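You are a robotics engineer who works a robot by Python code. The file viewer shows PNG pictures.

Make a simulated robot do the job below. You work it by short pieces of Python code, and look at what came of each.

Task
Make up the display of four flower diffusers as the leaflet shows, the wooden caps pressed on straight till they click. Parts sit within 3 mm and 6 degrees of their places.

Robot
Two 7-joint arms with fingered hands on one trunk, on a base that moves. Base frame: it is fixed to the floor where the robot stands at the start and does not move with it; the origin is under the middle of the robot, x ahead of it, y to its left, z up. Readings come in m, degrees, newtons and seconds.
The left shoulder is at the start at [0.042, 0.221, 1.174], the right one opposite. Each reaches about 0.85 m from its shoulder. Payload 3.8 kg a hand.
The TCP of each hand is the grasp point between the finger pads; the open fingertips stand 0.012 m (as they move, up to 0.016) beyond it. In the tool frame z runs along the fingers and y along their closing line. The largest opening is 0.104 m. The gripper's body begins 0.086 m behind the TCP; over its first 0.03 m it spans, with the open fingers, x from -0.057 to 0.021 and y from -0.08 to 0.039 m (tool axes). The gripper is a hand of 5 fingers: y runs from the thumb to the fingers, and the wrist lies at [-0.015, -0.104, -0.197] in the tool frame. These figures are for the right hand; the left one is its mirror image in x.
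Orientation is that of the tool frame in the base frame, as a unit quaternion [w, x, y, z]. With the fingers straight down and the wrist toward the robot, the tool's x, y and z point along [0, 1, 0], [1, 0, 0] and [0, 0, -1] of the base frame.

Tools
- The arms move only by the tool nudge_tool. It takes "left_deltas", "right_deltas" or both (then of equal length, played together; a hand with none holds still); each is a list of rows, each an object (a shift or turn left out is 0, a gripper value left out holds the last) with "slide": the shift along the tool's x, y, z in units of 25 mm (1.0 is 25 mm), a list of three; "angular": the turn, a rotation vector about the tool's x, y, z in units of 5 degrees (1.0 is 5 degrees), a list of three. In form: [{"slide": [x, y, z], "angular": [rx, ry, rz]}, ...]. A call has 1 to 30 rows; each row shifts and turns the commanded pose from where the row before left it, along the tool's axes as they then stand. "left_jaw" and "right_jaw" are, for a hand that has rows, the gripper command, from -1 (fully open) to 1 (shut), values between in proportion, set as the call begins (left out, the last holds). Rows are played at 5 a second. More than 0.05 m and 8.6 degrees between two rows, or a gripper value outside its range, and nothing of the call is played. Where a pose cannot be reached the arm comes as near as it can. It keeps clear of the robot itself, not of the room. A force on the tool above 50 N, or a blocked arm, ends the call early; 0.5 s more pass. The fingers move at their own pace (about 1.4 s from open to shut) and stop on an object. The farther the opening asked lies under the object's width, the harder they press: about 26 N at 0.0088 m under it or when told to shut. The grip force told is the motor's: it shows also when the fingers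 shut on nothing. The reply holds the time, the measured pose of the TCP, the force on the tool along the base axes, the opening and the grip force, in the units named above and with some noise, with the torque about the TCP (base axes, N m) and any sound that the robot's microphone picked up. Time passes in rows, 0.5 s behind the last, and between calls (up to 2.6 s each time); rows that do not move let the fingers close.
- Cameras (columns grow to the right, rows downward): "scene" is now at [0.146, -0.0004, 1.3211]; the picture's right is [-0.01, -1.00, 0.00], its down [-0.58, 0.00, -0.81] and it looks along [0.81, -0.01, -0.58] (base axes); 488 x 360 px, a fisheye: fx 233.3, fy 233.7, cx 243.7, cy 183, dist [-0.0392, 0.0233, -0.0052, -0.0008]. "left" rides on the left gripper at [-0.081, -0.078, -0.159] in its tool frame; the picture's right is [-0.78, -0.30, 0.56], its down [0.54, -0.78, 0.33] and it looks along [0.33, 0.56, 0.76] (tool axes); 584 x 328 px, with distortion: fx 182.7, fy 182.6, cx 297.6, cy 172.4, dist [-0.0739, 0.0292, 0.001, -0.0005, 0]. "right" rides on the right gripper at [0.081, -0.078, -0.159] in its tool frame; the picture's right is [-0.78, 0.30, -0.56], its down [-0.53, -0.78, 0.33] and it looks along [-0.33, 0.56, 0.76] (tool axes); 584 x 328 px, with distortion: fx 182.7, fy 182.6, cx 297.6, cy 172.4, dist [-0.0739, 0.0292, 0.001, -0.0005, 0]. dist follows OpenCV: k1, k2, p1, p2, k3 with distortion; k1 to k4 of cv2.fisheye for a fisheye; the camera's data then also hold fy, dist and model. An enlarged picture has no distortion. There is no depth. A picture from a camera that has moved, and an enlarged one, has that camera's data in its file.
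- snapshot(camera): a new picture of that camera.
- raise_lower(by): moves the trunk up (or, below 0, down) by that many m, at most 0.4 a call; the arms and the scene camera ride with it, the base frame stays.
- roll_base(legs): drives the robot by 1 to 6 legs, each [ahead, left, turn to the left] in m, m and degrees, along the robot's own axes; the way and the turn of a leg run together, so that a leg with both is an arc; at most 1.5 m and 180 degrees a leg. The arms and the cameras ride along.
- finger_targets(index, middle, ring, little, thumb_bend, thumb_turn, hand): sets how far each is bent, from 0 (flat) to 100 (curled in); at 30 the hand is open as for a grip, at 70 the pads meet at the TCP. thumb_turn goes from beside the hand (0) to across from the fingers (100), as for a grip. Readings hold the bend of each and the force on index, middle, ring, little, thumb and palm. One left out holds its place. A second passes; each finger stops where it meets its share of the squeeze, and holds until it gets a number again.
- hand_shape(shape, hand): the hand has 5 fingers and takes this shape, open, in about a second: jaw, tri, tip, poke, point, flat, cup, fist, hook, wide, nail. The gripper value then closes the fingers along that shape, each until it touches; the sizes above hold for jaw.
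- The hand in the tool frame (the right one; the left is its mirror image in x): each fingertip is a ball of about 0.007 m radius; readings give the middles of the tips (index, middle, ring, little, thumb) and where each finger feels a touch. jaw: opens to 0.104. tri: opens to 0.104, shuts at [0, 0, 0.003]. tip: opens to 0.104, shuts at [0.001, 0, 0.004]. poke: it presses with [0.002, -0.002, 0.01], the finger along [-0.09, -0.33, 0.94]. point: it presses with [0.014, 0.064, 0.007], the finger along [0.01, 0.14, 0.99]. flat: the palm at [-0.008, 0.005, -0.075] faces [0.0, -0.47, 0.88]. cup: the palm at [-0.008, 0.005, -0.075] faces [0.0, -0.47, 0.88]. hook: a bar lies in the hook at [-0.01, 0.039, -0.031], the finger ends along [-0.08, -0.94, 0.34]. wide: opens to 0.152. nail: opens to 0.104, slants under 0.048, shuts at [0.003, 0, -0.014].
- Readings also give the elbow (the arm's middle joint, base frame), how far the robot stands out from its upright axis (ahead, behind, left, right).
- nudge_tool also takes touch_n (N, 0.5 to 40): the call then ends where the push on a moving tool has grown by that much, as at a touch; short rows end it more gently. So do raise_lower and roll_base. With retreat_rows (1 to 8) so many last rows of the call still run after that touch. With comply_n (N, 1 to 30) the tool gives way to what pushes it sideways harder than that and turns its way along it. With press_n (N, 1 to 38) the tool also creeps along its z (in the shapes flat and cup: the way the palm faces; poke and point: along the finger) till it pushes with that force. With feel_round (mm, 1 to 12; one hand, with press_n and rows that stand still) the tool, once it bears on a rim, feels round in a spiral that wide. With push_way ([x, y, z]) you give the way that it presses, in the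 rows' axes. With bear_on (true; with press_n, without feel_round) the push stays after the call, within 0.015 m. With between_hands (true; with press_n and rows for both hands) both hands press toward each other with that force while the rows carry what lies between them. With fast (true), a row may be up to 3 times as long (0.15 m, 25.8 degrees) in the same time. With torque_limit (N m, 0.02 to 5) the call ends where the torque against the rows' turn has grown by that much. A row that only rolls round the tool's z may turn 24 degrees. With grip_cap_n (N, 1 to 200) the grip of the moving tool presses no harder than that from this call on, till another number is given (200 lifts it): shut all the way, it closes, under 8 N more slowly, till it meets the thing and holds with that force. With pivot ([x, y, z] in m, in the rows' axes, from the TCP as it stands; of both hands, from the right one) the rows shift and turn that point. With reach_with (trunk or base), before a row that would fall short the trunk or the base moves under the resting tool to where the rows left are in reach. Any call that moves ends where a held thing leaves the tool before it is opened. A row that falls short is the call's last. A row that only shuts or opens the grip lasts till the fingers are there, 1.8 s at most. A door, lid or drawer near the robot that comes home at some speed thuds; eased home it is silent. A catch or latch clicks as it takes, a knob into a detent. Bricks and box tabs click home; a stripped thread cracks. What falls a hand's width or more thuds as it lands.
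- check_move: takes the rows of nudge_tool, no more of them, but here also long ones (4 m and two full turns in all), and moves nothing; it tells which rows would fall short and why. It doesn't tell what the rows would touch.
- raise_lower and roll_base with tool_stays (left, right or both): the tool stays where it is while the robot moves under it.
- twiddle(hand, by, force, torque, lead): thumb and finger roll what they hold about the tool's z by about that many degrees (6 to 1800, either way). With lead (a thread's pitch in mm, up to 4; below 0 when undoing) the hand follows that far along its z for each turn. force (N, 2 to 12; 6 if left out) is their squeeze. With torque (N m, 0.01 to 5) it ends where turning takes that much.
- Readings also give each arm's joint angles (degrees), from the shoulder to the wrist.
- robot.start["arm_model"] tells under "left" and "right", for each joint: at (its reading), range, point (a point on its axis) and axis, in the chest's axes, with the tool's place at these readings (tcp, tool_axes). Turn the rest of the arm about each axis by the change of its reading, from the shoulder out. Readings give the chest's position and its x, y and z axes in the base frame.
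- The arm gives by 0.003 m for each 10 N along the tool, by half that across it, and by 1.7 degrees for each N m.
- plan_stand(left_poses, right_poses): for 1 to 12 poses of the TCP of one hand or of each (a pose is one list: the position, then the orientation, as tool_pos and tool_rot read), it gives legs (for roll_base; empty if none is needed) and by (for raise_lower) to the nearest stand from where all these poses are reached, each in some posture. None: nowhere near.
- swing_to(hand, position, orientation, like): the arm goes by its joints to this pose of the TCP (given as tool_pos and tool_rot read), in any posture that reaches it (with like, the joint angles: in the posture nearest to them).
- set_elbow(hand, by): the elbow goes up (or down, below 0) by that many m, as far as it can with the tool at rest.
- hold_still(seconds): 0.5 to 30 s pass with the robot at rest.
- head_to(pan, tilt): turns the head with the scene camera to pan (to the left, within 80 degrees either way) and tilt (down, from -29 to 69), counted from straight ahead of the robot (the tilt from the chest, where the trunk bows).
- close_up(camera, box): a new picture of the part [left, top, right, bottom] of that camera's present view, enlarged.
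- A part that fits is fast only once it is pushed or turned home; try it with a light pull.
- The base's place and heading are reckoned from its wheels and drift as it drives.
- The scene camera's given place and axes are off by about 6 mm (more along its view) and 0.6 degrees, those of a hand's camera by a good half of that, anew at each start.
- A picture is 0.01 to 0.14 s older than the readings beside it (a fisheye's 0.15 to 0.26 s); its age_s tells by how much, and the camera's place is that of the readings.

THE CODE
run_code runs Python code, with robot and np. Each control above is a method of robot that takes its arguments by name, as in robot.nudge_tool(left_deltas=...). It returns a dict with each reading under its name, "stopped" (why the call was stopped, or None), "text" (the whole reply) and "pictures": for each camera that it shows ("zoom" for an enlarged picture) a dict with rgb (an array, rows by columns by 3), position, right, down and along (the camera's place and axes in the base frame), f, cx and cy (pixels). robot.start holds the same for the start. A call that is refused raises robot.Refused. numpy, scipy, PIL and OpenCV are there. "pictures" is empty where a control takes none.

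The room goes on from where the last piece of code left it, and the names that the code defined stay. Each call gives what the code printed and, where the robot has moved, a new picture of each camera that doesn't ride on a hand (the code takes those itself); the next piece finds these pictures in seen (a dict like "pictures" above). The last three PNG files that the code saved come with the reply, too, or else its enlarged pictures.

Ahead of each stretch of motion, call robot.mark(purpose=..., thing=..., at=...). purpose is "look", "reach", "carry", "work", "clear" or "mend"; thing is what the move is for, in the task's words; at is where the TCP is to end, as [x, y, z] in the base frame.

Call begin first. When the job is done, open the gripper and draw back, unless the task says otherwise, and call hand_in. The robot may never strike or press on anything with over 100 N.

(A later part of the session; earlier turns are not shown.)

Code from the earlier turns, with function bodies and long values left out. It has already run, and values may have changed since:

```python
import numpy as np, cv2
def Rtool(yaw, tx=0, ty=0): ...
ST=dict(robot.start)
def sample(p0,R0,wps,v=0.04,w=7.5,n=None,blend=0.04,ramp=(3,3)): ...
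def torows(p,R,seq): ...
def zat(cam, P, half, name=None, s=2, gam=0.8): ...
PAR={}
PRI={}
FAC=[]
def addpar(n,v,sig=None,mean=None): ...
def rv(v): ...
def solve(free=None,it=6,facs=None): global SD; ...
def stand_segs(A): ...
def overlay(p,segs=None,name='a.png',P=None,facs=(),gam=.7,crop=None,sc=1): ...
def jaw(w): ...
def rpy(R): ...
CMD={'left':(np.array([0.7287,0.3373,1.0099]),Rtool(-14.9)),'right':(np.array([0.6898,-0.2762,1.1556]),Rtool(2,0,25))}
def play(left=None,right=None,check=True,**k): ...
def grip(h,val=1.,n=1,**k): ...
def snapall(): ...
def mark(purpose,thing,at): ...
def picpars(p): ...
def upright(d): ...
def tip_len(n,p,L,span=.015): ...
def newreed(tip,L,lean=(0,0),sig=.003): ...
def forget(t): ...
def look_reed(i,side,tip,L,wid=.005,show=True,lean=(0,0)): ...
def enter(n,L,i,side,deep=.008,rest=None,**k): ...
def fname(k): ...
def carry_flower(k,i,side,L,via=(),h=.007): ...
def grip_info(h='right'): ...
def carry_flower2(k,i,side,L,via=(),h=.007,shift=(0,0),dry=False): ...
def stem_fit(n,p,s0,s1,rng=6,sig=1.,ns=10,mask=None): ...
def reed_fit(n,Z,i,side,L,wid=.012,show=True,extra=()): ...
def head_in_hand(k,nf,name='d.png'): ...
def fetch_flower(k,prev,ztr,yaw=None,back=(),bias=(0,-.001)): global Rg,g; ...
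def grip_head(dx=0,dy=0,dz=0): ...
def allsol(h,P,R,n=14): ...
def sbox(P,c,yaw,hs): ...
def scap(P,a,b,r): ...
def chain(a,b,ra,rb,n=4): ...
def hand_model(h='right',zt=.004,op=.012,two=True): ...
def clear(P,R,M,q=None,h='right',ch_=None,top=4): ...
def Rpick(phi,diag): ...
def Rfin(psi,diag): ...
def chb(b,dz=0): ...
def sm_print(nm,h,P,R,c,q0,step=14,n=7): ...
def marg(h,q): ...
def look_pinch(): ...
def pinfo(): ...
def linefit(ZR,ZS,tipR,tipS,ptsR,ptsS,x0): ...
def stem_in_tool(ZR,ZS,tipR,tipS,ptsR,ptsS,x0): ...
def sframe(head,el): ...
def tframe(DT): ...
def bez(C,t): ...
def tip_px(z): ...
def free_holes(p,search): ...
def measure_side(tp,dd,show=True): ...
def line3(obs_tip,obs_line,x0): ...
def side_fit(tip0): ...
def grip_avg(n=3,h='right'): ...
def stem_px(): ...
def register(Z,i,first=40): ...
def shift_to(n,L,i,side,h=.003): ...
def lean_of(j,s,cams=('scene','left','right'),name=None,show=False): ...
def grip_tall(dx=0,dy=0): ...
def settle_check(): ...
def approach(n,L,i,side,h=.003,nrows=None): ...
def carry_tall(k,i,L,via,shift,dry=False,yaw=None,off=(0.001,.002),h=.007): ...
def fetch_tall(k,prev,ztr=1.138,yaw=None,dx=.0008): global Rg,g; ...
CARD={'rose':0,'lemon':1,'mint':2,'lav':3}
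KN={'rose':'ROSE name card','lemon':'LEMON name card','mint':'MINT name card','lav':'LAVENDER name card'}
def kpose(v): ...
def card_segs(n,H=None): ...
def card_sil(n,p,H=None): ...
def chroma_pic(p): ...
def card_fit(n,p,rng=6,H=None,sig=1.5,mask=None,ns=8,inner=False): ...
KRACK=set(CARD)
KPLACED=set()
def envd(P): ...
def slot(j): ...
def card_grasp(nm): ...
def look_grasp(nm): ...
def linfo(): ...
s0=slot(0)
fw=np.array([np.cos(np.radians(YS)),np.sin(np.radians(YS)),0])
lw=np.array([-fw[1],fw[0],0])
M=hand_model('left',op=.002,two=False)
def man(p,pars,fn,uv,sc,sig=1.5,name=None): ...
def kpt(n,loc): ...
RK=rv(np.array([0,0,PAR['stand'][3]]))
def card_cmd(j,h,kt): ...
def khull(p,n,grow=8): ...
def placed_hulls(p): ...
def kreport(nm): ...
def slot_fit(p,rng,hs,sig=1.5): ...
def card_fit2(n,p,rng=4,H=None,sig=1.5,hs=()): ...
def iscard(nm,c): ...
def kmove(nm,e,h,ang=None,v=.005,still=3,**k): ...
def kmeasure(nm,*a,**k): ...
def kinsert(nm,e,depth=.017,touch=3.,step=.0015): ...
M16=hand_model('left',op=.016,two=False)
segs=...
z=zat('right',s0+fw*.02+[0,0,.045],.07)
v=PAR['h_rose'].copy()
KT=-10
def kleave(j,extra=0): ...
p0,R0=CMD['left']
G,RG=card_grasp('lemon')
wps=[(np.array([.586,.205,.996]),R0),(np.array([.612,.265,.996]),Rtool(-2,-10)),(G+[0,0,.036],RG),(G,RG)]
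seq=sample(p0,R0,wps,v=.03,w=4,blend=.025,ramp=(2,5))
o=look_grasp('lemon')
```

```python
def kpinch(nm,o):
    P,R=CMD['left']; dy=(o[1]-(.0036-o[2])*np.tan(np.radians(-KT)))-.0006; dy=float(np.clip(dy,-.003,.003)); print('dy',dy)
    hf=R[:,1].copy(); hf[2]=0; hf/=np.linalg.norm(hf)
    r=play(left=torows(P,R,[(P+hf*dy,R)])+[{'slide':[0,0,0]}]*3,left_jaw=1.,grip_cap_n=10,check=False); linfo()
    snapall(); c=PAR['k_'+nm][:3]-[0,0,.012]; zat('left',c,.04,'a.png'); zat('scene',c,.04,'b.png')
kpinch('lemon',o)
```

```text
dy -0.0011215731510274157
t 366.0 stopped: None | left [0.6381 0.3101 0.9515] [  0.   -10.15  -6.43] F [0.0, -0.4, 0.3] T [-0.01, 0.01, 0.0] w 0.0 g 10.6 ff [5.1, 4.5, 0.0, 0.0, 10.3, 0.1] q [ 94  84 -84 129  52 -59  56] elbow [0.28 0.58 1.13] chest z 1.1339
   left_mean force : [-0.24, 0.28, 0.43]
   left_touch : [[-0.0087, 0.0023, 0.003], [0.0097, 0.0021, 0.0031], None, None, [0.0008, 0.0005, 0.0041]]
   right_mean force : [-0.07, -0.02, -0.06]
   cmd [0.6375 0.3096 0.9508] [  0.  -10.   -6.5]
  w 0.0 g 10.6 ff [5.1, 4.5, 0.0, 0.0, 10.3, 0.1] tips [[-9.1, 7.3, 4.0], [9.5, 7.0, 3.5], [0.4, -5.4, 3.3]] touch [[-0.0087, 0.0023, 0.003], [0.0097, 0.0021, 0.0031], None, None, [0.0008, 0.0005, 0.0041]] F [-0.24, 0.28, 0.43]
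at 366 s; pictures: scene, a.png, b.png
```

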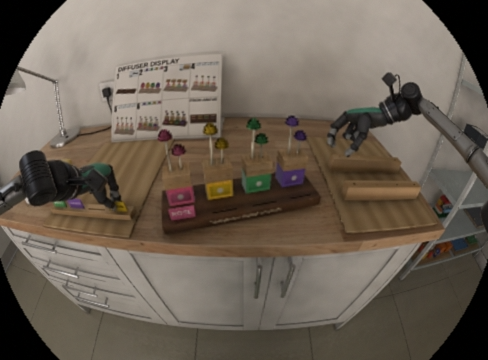

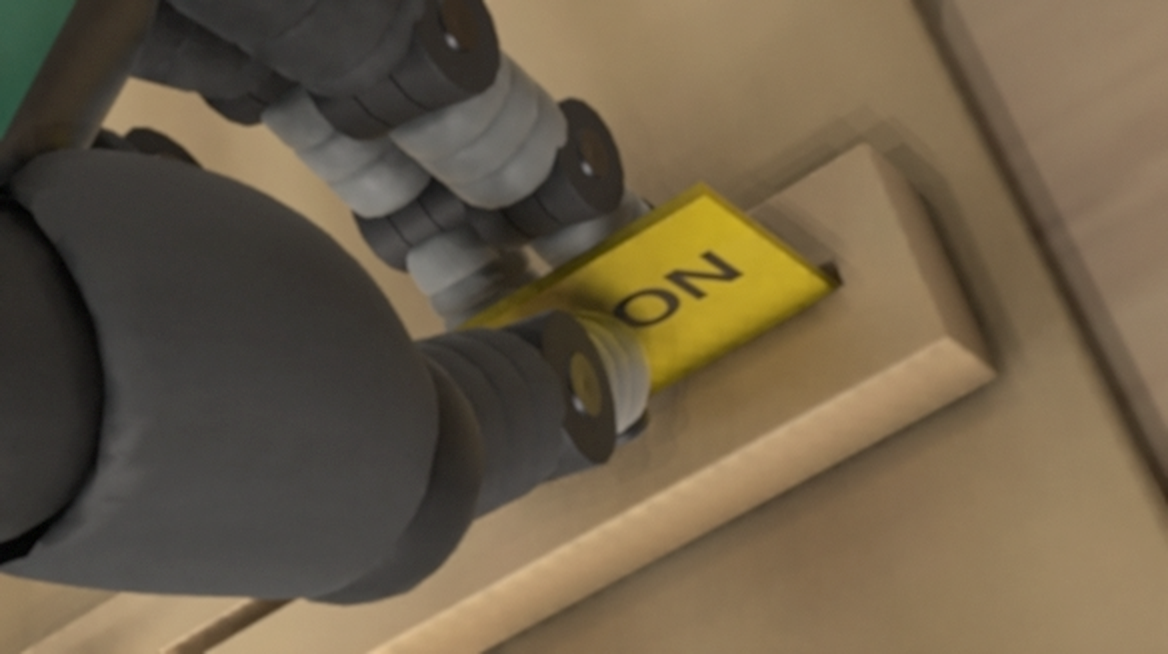

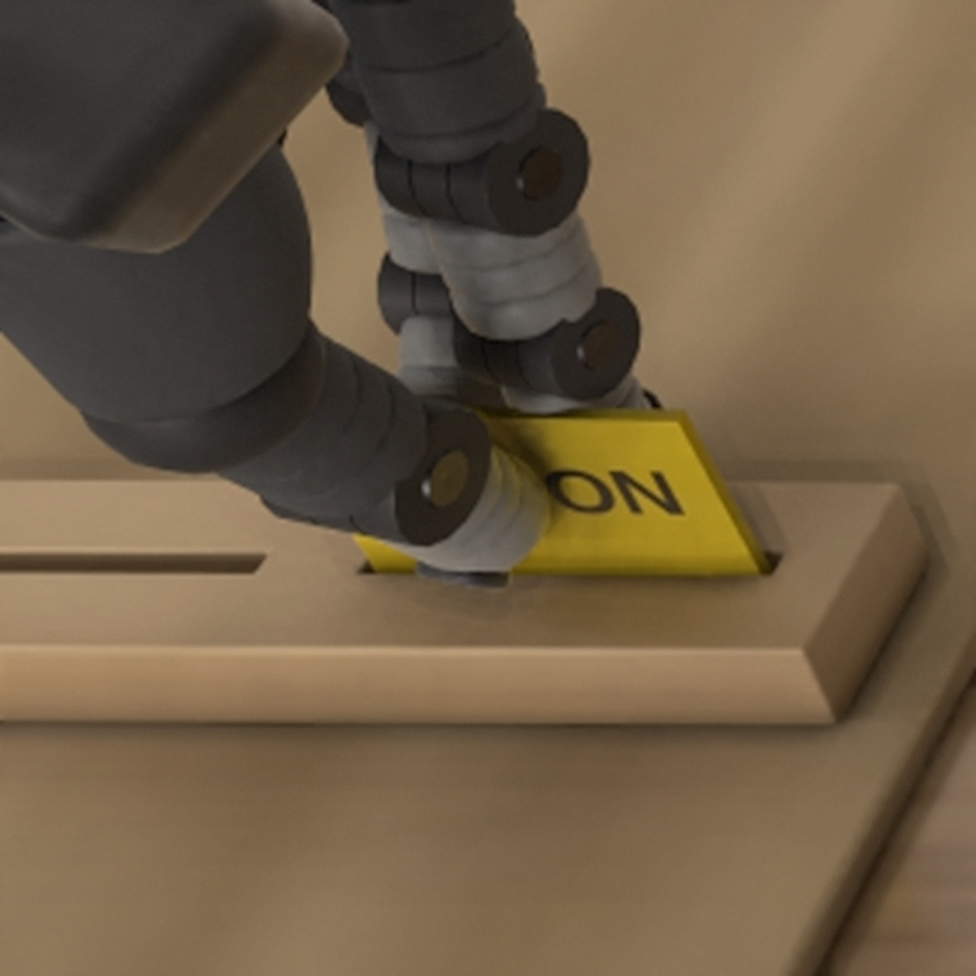

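```python
def kcarry(nm,off,h=.006,go=True):
    j=CARD[nm]; s=slot(j); p0,R0=CMD['left']; KRACK.discard(nm)
    kt=(np.array(off),R0.T@kpose(PAR['k_'+nm])[1]); H0,Rs=card_cmd(j,h,kt); zc=1.006
    wps=[(p0+[0,0,.022],R0),(p0+[-.02,-.012,.052],R0),(np.r_[(s0-fw*.018+lw*.07)[:2],zc],Rs),(np.r_[(s-fw*.014+lw*.03)[:2],zc],Rs),(H0+[0,0,.012],Rs),(H0,Rs)]
    seq=sample(p0,R0,wps,v=.03,w=4,blend=.025,ramp=(6,6)); Mk=dict(M); W_,T_,H_=PAR['kdim']
    Mk['card']=[(kt[0]+kt[1]@[0,y,-H_+z],.001) for y in np.linspace(-.025,.025,7) for z in(0,.015)]
    print(len(seq),H0,rpy(Rs))
    for P,R in seq: print('  ',P.round(4),[c for c in clear(P,R,Mk,h='left',top=4) if c[0]<14])
    rows=torows(p0,R0,seq)+[{'slide':[0,0,0]}]*3
    if not go: print(robot.check_move(left_deltas=rows)['text'][:200]); return kt
    mark('carry',KN[nm],H0-[0,0,h+.01]); r=play(left=rows); linfo(); return kt
kt=kcarry('lemon',[-.0012,.0012,-.0075],go=False)
```

```text
17 [0.6138 0.0674 0.9708] [-0.03 -9.91  8.61]
   [0.6375 0.3096 0.9554] [(-3, 'card', 'krack'), (11, 'card', 'counter')]
   [0.6373 0.3095 0.9646] [(6, 'card', 'krack')]
   [0.6334 0.3071 0.9775] []
   [0.6242 0.3012 0.9923] []
   [0.6113 0.2856 1.0023] []
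   [0.5998 0.2653 1.0041] []
   [0.5889 0.2453 1.0048] []
   [0.5786 0.223  1.0056] []
   [0.5766 0.1957 1.006 ] []
   [0.5815 0.1685 1.006 ] []
   [0.5866 0.1414 1.006 ] []
   [0.5917 0.1142 1.0059] []
   [0.5981 0.0927 1.0017] [(12, 'card', 'kp_rose')]
   [0.6059 0.0787 0.9928] []
   [0.6118 0.0702 0.9836] [(7, 'fingers', 'bot1'), (7, 'index', 'bot1')]
   [0.6138 0.0674 0.9754] [(6, 'fingers', 'bot1'), (6, 'index', 'bot1'), (10, 'card', 'stand')]
   [0.6138 0.0674 0.9708] [(4, 'fingers', 'bot1'), (4, 'index', 'bot1'), (5, 'card', 'stand'), (13, 'fingers', 'bot0')]
every row is in reach
left fingertips at the last pose, as now bent (base frame): [[0.623, 0.06, 0.968], [0.62, 0.078, 0.968], [0.594, 0.09, 1.027], [0.59, 0.1, 1.032], [0.61, 0.067, 0.967]]
at 366 s; pictures: scene
```

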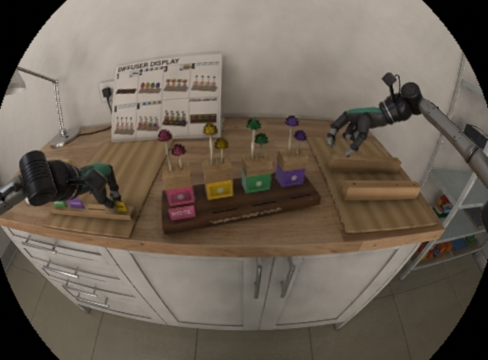

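```python
kt=kcarry('lemon',[-.0012,.002,-.0075])
e,ang=kmeasure('lemon',kt)
```

```text
17 [0.613  0.0673 0.9707] [-0.03 -9.91  8.61]
   [0.6375 0.3096 0.9554] [(-3, 'card', 'krack'), (11, 'card', 'counter')]
   [0.6373 0.3095 0.9646] [(6, 'card', 'krack')]
   [0.6334 0.3071 0.9775] []
   [0.6242 0.3012 0.9923] []
   [0.6114 0.2856 1.0023] []
   [0.5998 0.2653 1.0041] []
   [0.5889 0.2454 1.0048] []
   [0.5787 0.2231 1.0056] []
   [0.5766 0.1958 1.006 ] []
   [0.5815 0.1686 1.006 ] []
   [0.5866 0.1414 1.006 ] []
   [0.5917 0.1143 1.0059] []
   [0.5979 0.0927 1.0017] [(12, 'card', 'kp_rose')]
   [0.6054 0.0787 0.9927] []
   [0.6111 0.0701 0.9835] [(8, 'fingers', 'bot1'), (8, 'index', 'bot1')]
   [0.613  0.0673 0.9753] [(6, 'fingers', 'bot1'), (6, 'index', 'bot1'), (10, 'card', 'stand')]
   [0.613  0.0673 0.9707] [(4, 'fingers', 'bot1'), (5, 'card', 'stand'), (5, 'index', 'bot1'), (13, 'fingers', 'bot0')]
t 370.1 stopped: None | left [0.6139 0.0672 0.9698] [-0.   -9.84  8.55] F [0.5, -0.2, -0.2] T [0.01, 0.0, -0.02] w 0.0 g 9.9 ff [5.5, 4.3, 0.0, 0.0, 9.9, 0.0] q [101  30 -88 117  46 -99  97] elbow [0.46 0.39 1.14] chest z 1.1339
   left_mean force : [0.25, 0.02, 0.15]
   left_touch : [[-0.0087, 0.0014, 0.0032], [0.009, 0.0018, 0.0032], None, None, [0.0006, -0.0001, 0.0043]]
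   right_mean force : [0.29, 0.07, 0.09]
   cmd [0.613  0.0673 0.9707] [-0.03 -9.91  8.61]
  w 0.0 g 9.9 ff [5.5, 4.3, 0.0, 0.0, 9.9, 0.0] tips [[-8.5, 5.8, 4.1], [9.5, 7.0, 3.5], [0.2, -5.9, 3.1]] touch [[-0.0087, 0.0014, 0.0032], [0.009, 0.0018, 0.0032], None, None, [0.0006, -0.0001, 0.0043]] F [0.25, 0.02, 0.15]
(0.43, 0.0) [11, 19, 21, 17, 20, 10] {'right': array([-1.3,  0.1, -0.2, -0.5,  0.5, -1.4]), 'left': array([-0.2,  0.2,  0.5, -0.3, -0.1, -0.4]), 'scene': array([ 0.5,  1.3,  0.5, -0.6,  0.3, -0.1])} sd [0.0001 0.0001 0.0001 0.002  0.0027 0.0047] [0.05   0.0019 0.0382]
bottom left (fwd,left,up) mm [-1.1647  0.0696  5.9211] right [-0.7743  0.1069  7.8114] roll,pitch,yaw [-2.17 -0.04  0.45]
at 370 s; pictures: scene, a.png, b.png, c.png
```

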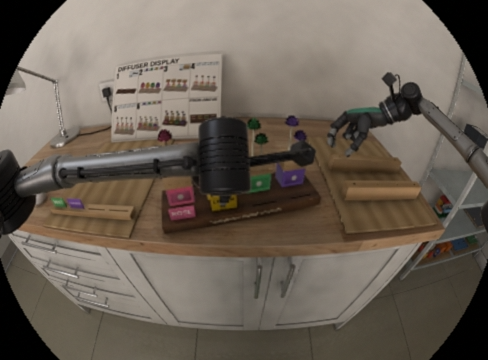

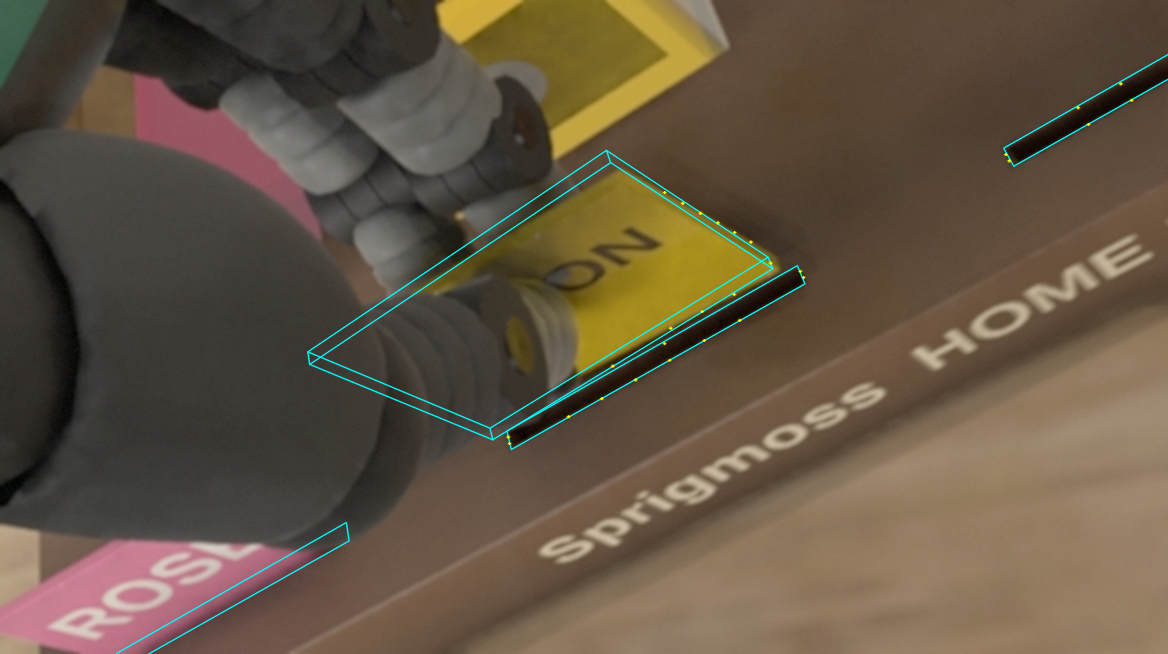

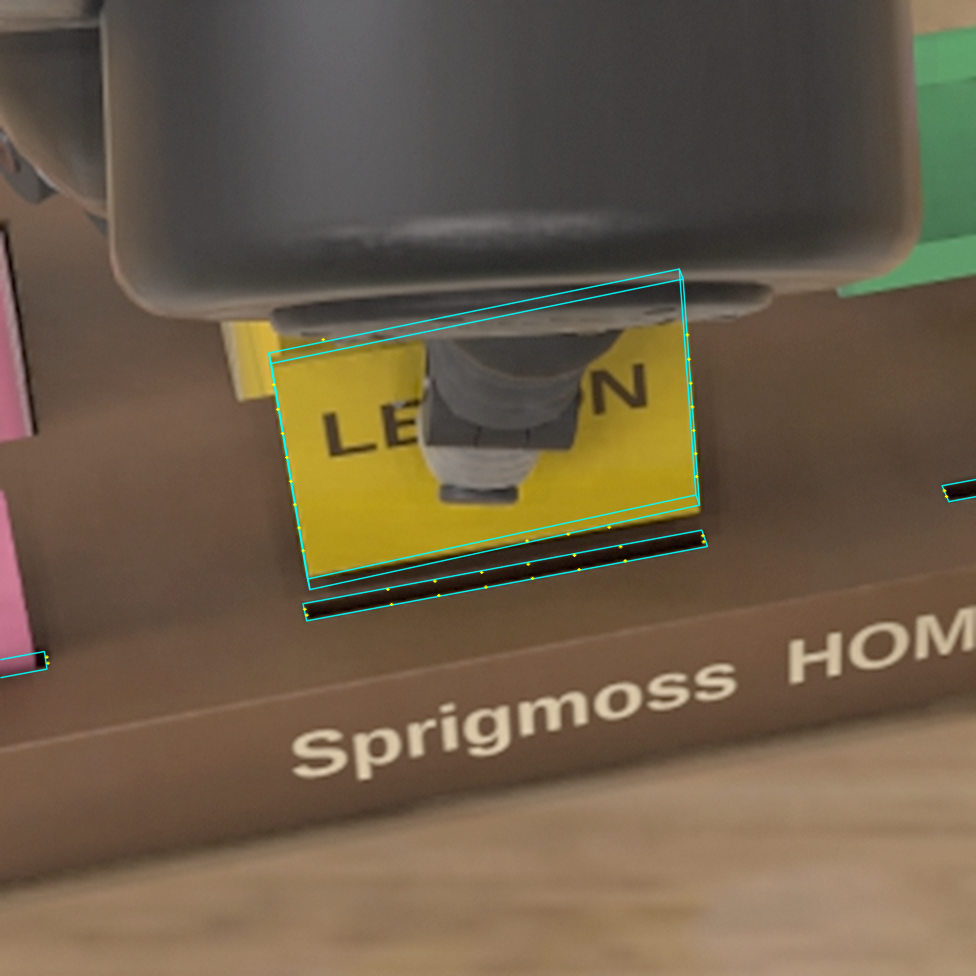

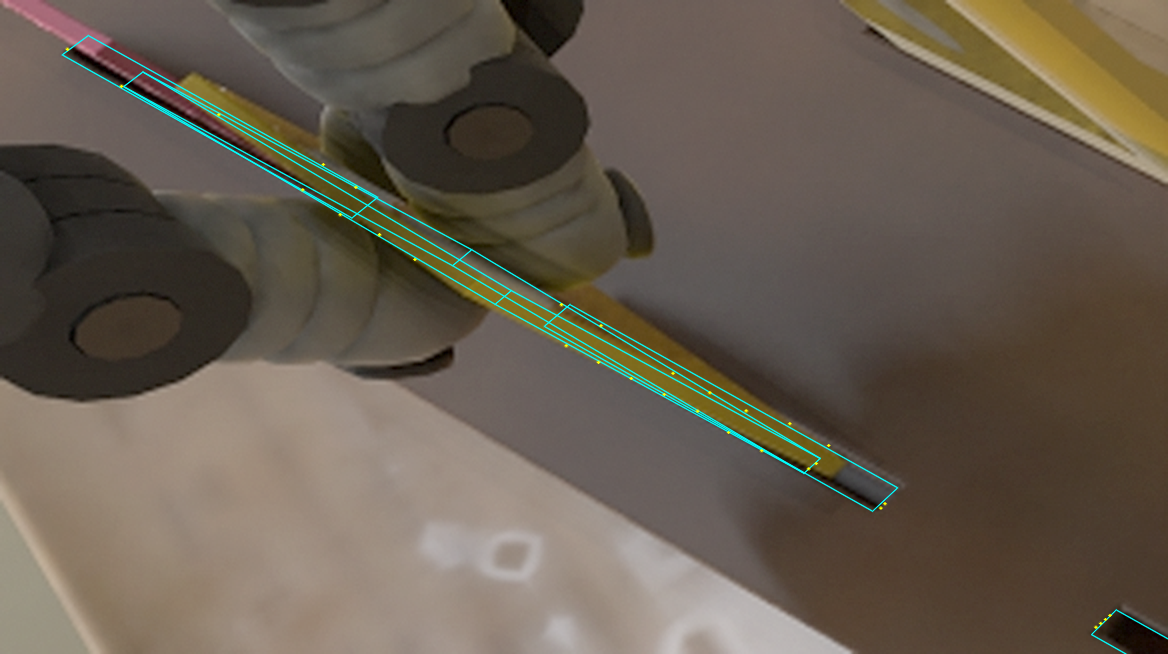

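```python
def krefit(nm,pts=None,H=None,rngs=(8,5,4)):
    n='h_'+nm; j=CARD[nm]; Z=KZ; shots=list({picpars(p)[1] for p in Z})
    PRI[n]=(PAR[n].copy(),np.array([.005,.005,.005,.1,.1,.1]))
    FAC[:]=[f for f in FAC if f['name']!=n and not(f['name']=='stand' and any(f['pic'] is z for z in Z))]
    if pts:
        for z,pp in zip(Z,pts):
            if pp: man(z,[n,'kdim'],kpt(n,[a for a,b in pp]),[b for a,b in pp],1,sig=2,name=n)
        print(solve(free=[n])); kreport(nm)
    for rng in rngs:
        F=[card_fit2(n,z,rng,H=H,hs=placed_hulls(z) if z['cam']=='left' else ()) for z in Z]; G=[slot_fit(p,5,[khull(p,n)]+placed_hulls(p)) for p in Z]; q=solve(free=shots+[n],it=4)
    print(q,[0 if f is None else len(f['uv']) for f in F+G],{s_[1]:np.round(PAR[s_]*1000,1) for s_ in shots})
    for z,nm_,f,g in zip(Z,('a.png','b.png','c.png'),F,G): overlay(z,list(card_segs(n)(PAR))+list(stand_segs(PAR)[16:32]),nm_,facs=[f,g])
    return kreport(nm)
e,ang=krefit('lemon',[[([-1,-1,0],[622,170]),([-1,-1,-1],[778,268])],[([-1,1,-1],[309,577]),([-1,-1,-1],[700,511])],[([1,1,0],[193,72]),([-1,-1,-1],[830,478]),([1,-1,-1],[846,463])]])
```

```text
(0.27, 0.0)
bottom left (fwd,left,up) mm [ 2.68   -0.3814  3.8409] right [ 0.0949 -0.2792  5.719 ] roll,pitch,yaw [-2.21 -2.04 -2.93]
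(0.38, 0.007) [20, 27, 31, 20, 20, 15] {'right': array([-1.3,  0. ,  0.1, -0.4,  0.3, -1.3]), 'left': array([-0.1,  0. , -0.3, -0.4,  0. , -0.4]), 'scene': array([ 0.4,  1.4,  0.6, -0.6,  0.3, -0. ])}
bottom left (fwd,left,up) mm [ 3.493  -0.3311  3.3993] right [ 0.1597 -0.1755  5.5029] roll,pitch,yaw [-2.54 -3.95 -3.74]
at 370 s; pictures: a.png, b.png, c.png
```

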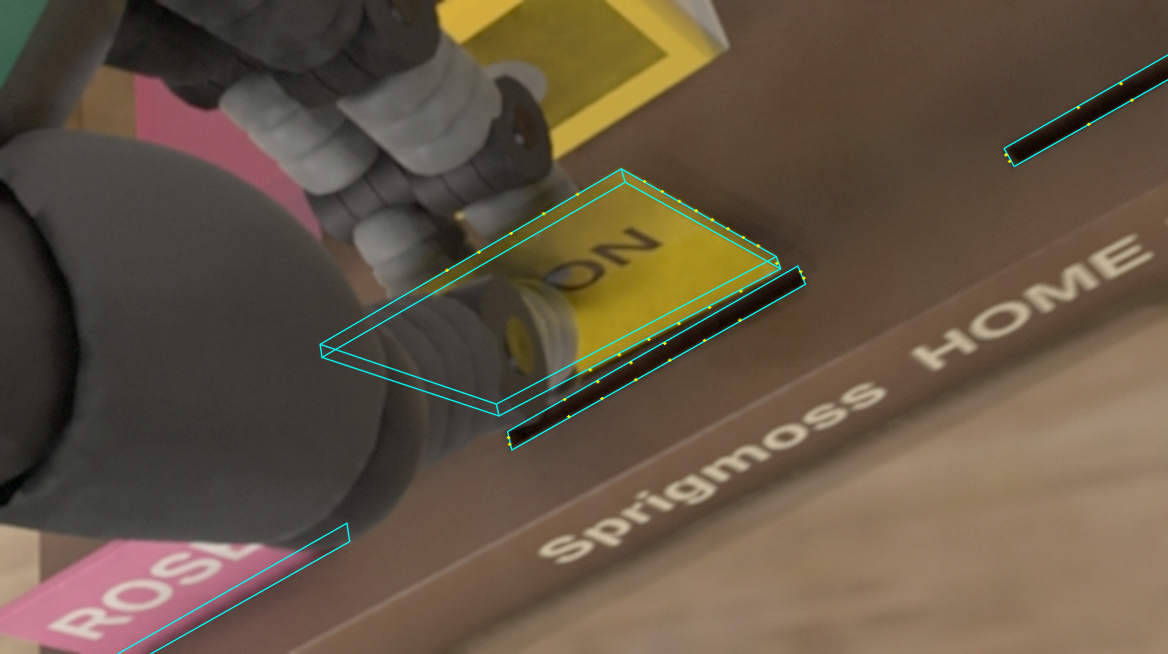

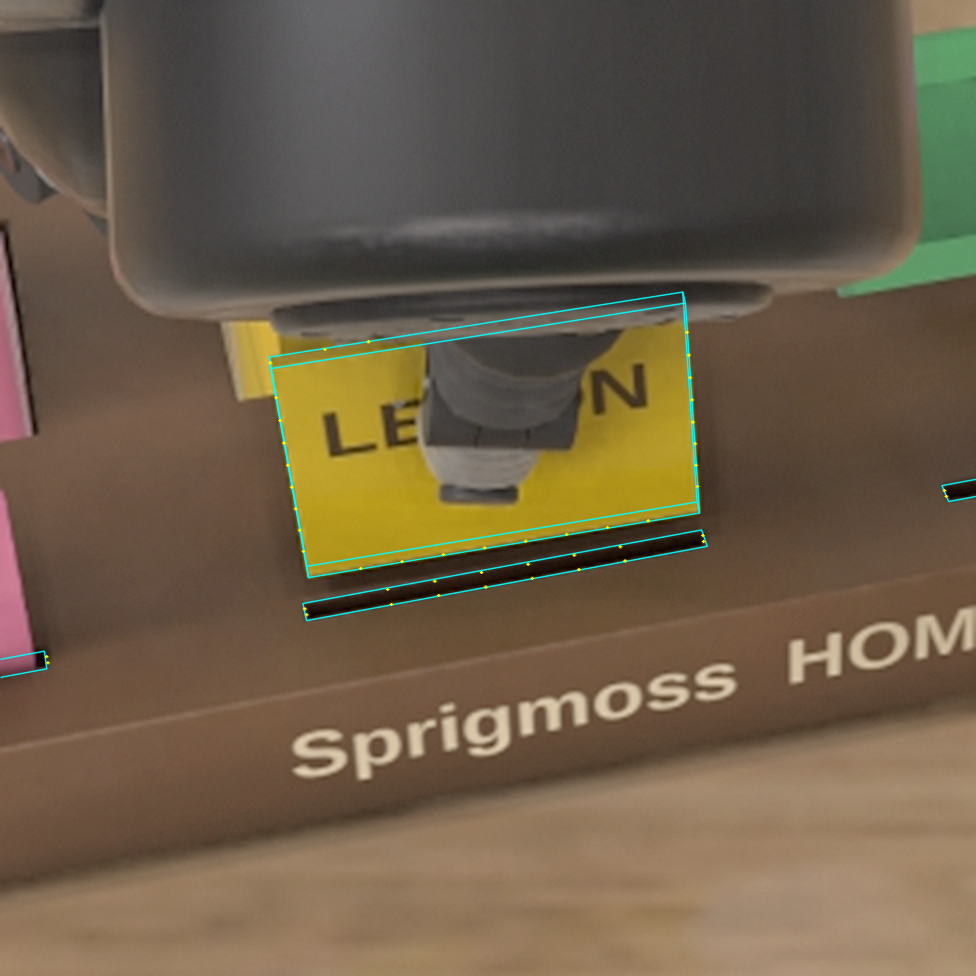

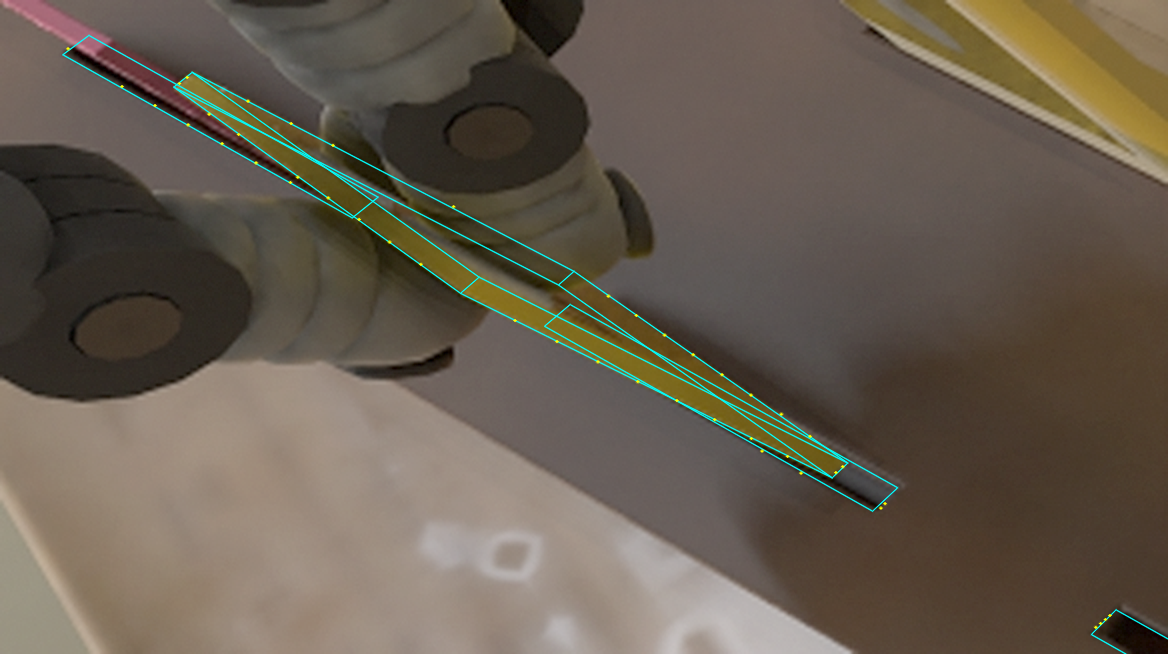

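```python
kt=kmove('lemon',e,.002,ang+[0,1.0,0],v=.003,still=3)
e,ang=kmeasure('lemon',kt,first=12)
```

```text
t 371.6 stopped: None | left [0.6141 0.0668 0.9682] [ 2.62 -6.88 12.13] F [0.2, -0.3, -0.1] T [-0.02, 0.0, -0.03] w 0.0 g 9.7 ff [5.1, 4.5, 0.0, 0.0, 9.7, 0.1] q [ 101   27  -88  113   50 -103   97] elbow [0.47 0.38 1.14] chest z 1.1339
   left_mean force : [-0.27, 0.36, 0.13]
   left_touch : [[-0.0089, 0.0007, 0.0043], [0.0079, 0.0018, 0.0028], None, None, [-0.0004, -0.0001, 0.0042]]
   right_mean force : [0.1, 0.05, -0.41]
   cmd [0.613  0.066  0.9683] [ 2.62 -7.03 11.96]
(0.3, 0.0) [21, 29, 36, 14, 13, 22] {'scene': array([ 0.4,  1.6,  0.4, -0.6,  0.2, -0.1]), 'right': array([-1. , -0.2,  0.1, -0.5,  0.4, -1.3]), 'left': array([ 0.1,  0.8, -0.2, -1.3, -0.2, -0.8])} sd [0.0001 0.0001 0.0001 0.0012 0.0016 0.0031] [0.05   0.0019 0.0382]
bottom left (fwd,left,up) mm [ 0.0332 -0.2165  1.6199] right [-0.0846 -0.2163  1.7141] roll,pitch,yaw [-0.11 -0.79 -0.13]
at 372 s; pictures: scene, a.png, b.png, c.png
```

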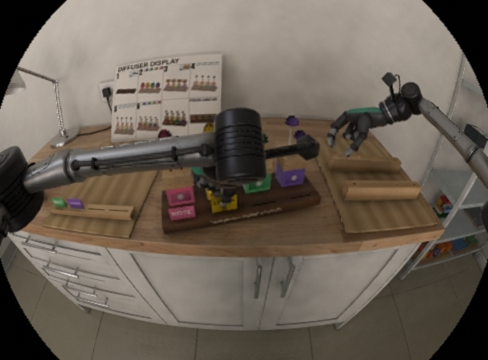

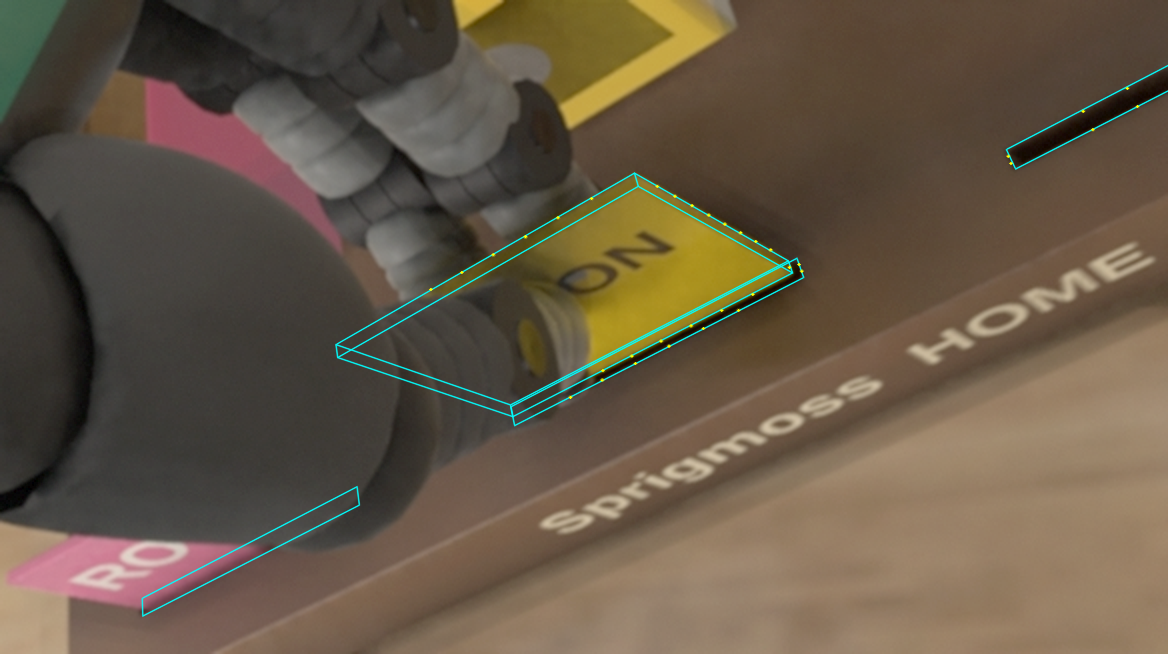

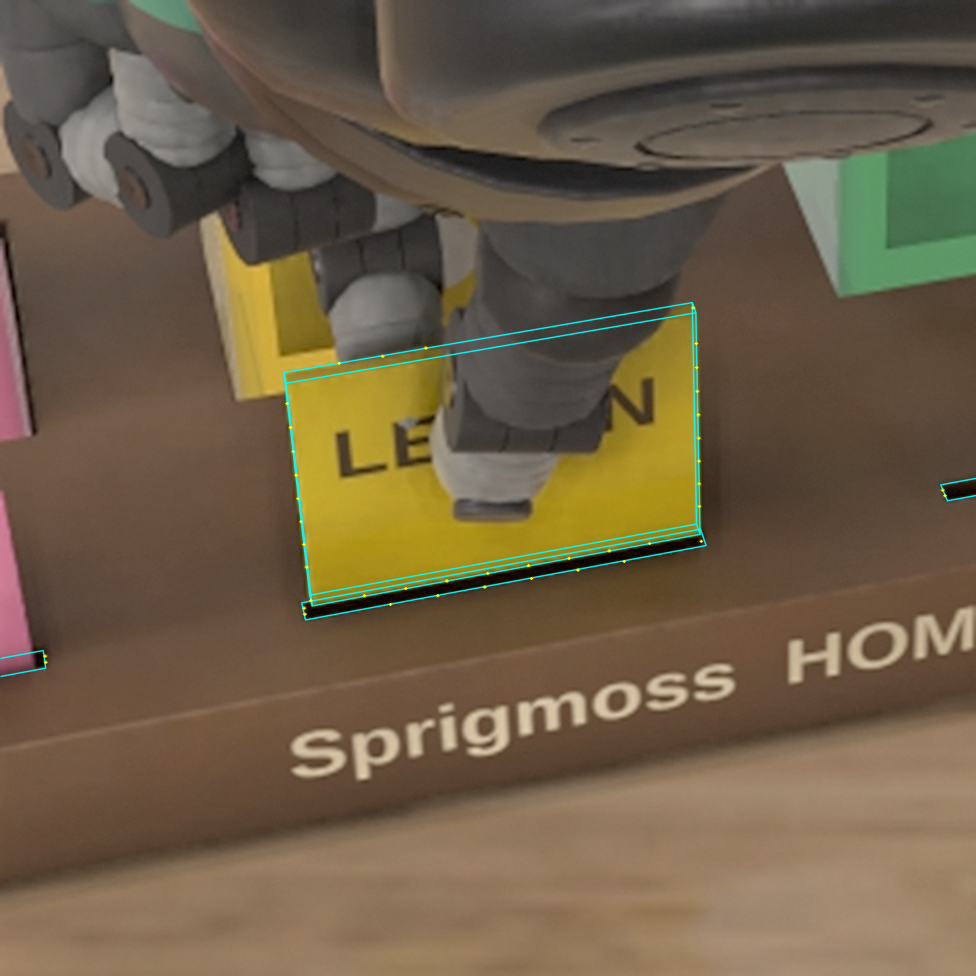

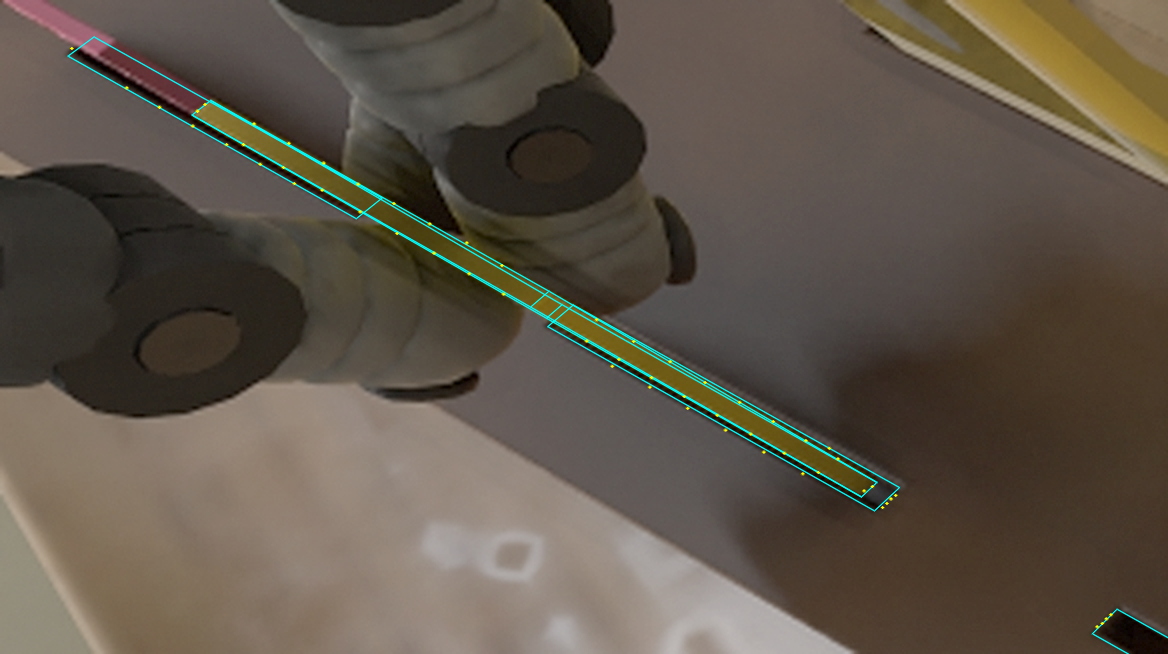

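```python
def kinsert(nm,e,depth=.0125,touch=3.,step=.0015,tilt=-10.5):
    P,R=CMD['left']; d=RK@np.array([-e[0],-e[1],0]); tot=e[2]+depth; n=int(np.ceil(tot/step)); piv=np.array([0,.0006,.0036]); lean=min(0,tilt-rpy(R)[1]); seq=[]
    for i in range(n):
        dz=tot*(i+1)/n-(.0007 if i==0 else 0); f=np.clip((dz-e[2]-.002)/.007,0,1); R1=RK@rv(np.radians([0,lean*f,0]))@RK.T@R
        seq.append((P+R@piv+d+[0,0,-dz]-R1@piv,R1))
    z0=ST['left_tool_pos'][2]; r=play(left=torows(P,R,seq),touch_n=touch); print('sank',(z0-ST['left_tool_pos'][2])*1000,'depth',(z0-ST['left_tool_pos'][2]-e[2])*1000); linfo()
    s=slot(CARD[nm]); snapall(); c=s+[0,0,.014]; zat('left',c,.04,'a.png'); zat('scene',c,.045,'b.png'); zat('right',s+fw*.02+[0,0,.04],.07,'c.png')
kinsert('lemon',e)
```

```text
t 373.1 stopped: stopped in row 5 (left hand): the force on the tool changed by as much as was asked; the commanded pose now lies on the row's line, as far along as the tool got | left [0.6134 0.0651 0.9666] [ 2.58 -7.36 11.96] F [0.1, 1.6, 0.1] T [0.02, 0.01, -0.01] w 0.0 g 10.4 ff [5.1, 4.7, 0.0, 0.0, 10.0, 0.0] q [ 101   27  -88  113   49 -103   98] elbow [0.47 0.37 1.14] chest z 1.1339
   left_touch : [[-0.0092, 0.0008, 0.0041], [0.0082, 0.0019, 0.0031], None, None, [-0.0002, -0.0006, 0.0034]]
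   stopped in row 5 (left hand) : the force on the tool changed by as much as was asked; the commanded pose now lies on the row's line, as far along as the tool got
   cmd [0.6137 0.0663 0.9654] [ 2.54 -8.03 11.97]
sank 1.5999999999999348 depth -0.06701303004885695
  w 0.0 g 10.4 ff [5.1, 4.7, 0.0, 0.0, 10.0, 0.0] tips [[-8.7, 5.6, 4.0], [9.5, 7.0, 3.5], [0.2, -5.9, 3.1]] touch [[-0.0092, 0.0008, 0.0041], [0.0082, 0.0019, 0.0031], None, None, [-0.0002, -0.0006, 0.0034]] F [-0.27, 0.36, 0.13]
at 373 s; pictures: scene, a.png, b.png, c.png
```

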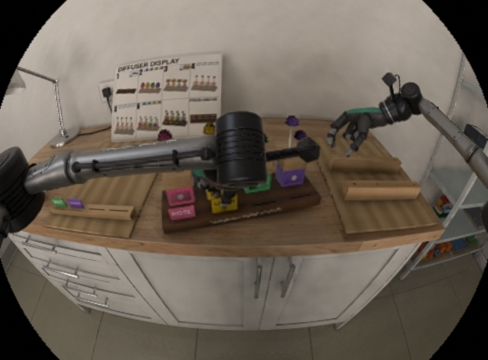

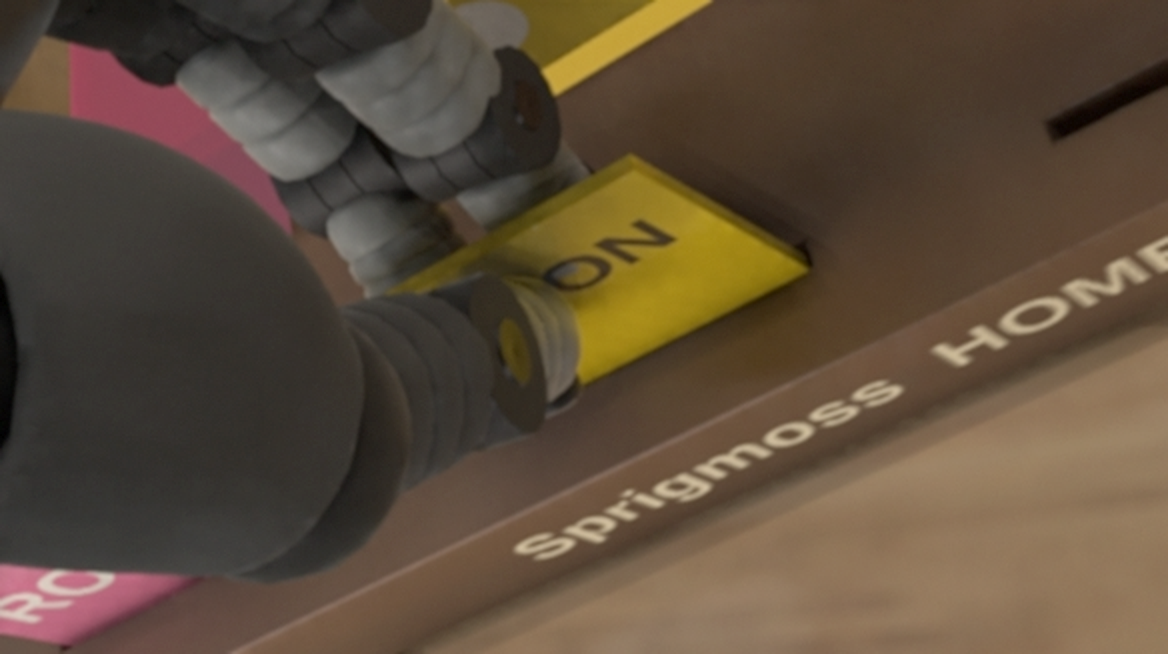

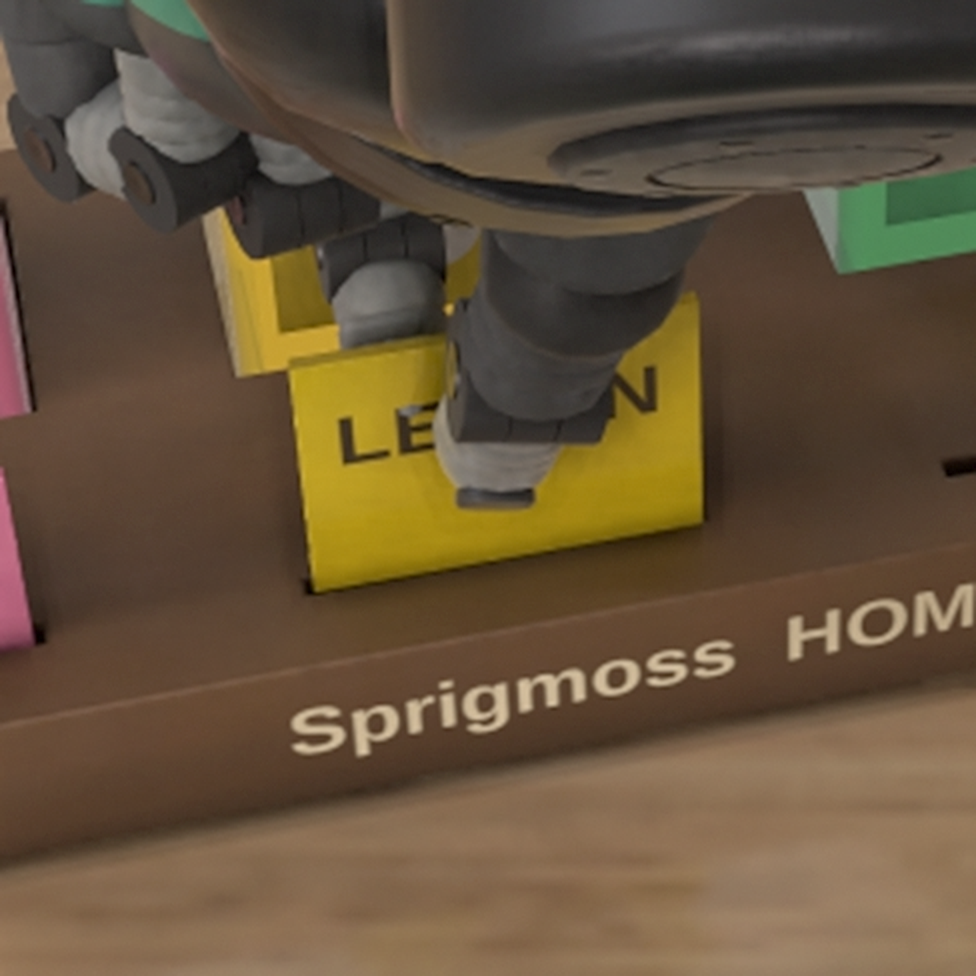

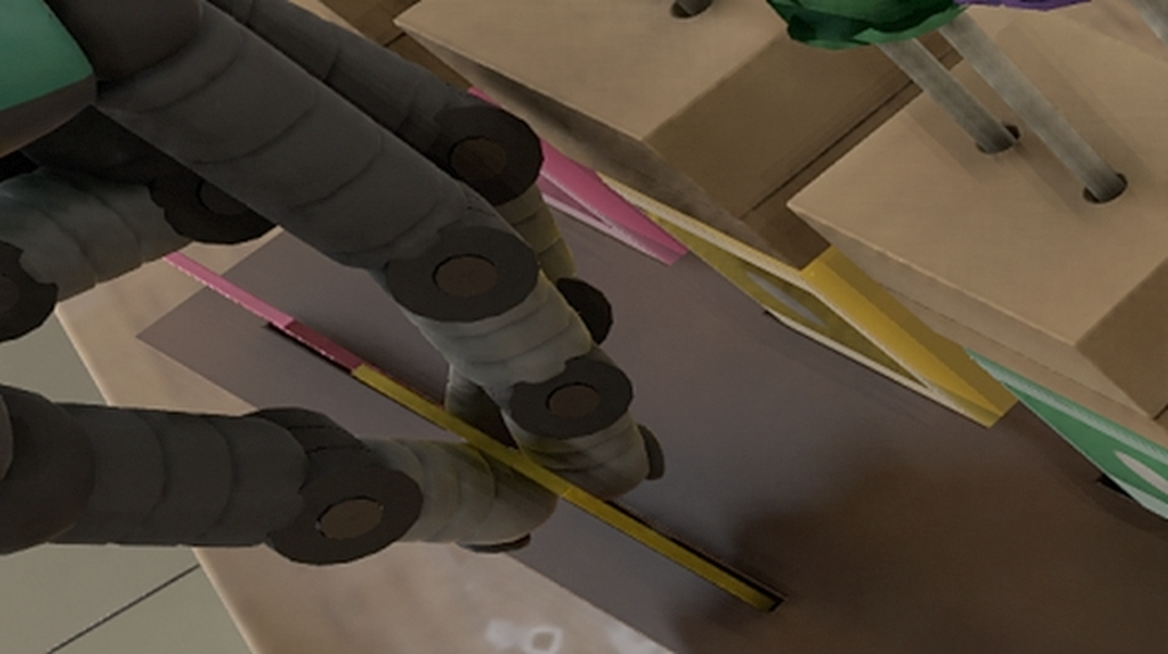

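```python
v=PAR['h_lemon'].copy(); v[:3]+=[-.0005,-.001,-.0016]; addpar('h_lemon',v,[.004,.004,.004,.05,.1,.05])
e,ang=kmeasure('lemon',None,new=False,first=12)
```

```text
(0.35, 0.0) [20, 29, 34, 6, 6, 15] {'right': array([-1.4, -0. , -0.2, -0.5,  0.3, -1.3]), 'left': array([ 0.1,  0.7, -0.3, -1. , -0.5, -1. ]), 'scene': array([-0.3,  1.5,  1.3, -0.6,  0.2, -0.2])} sd [0.0001 0.0001 0.0001 0.0013 0.0016 0.0034] [0.05   0.0019 0.0382]
bottom left (fwd,left,up) mm [-0.4092 -0.4457  0.0569] right [-0.585  -0.4453  0.0003] roll,pitch,yaw [ 0.06 -0.68 -0.2 ]
at 373 s; pictures: a.png, b.png, c.png
```

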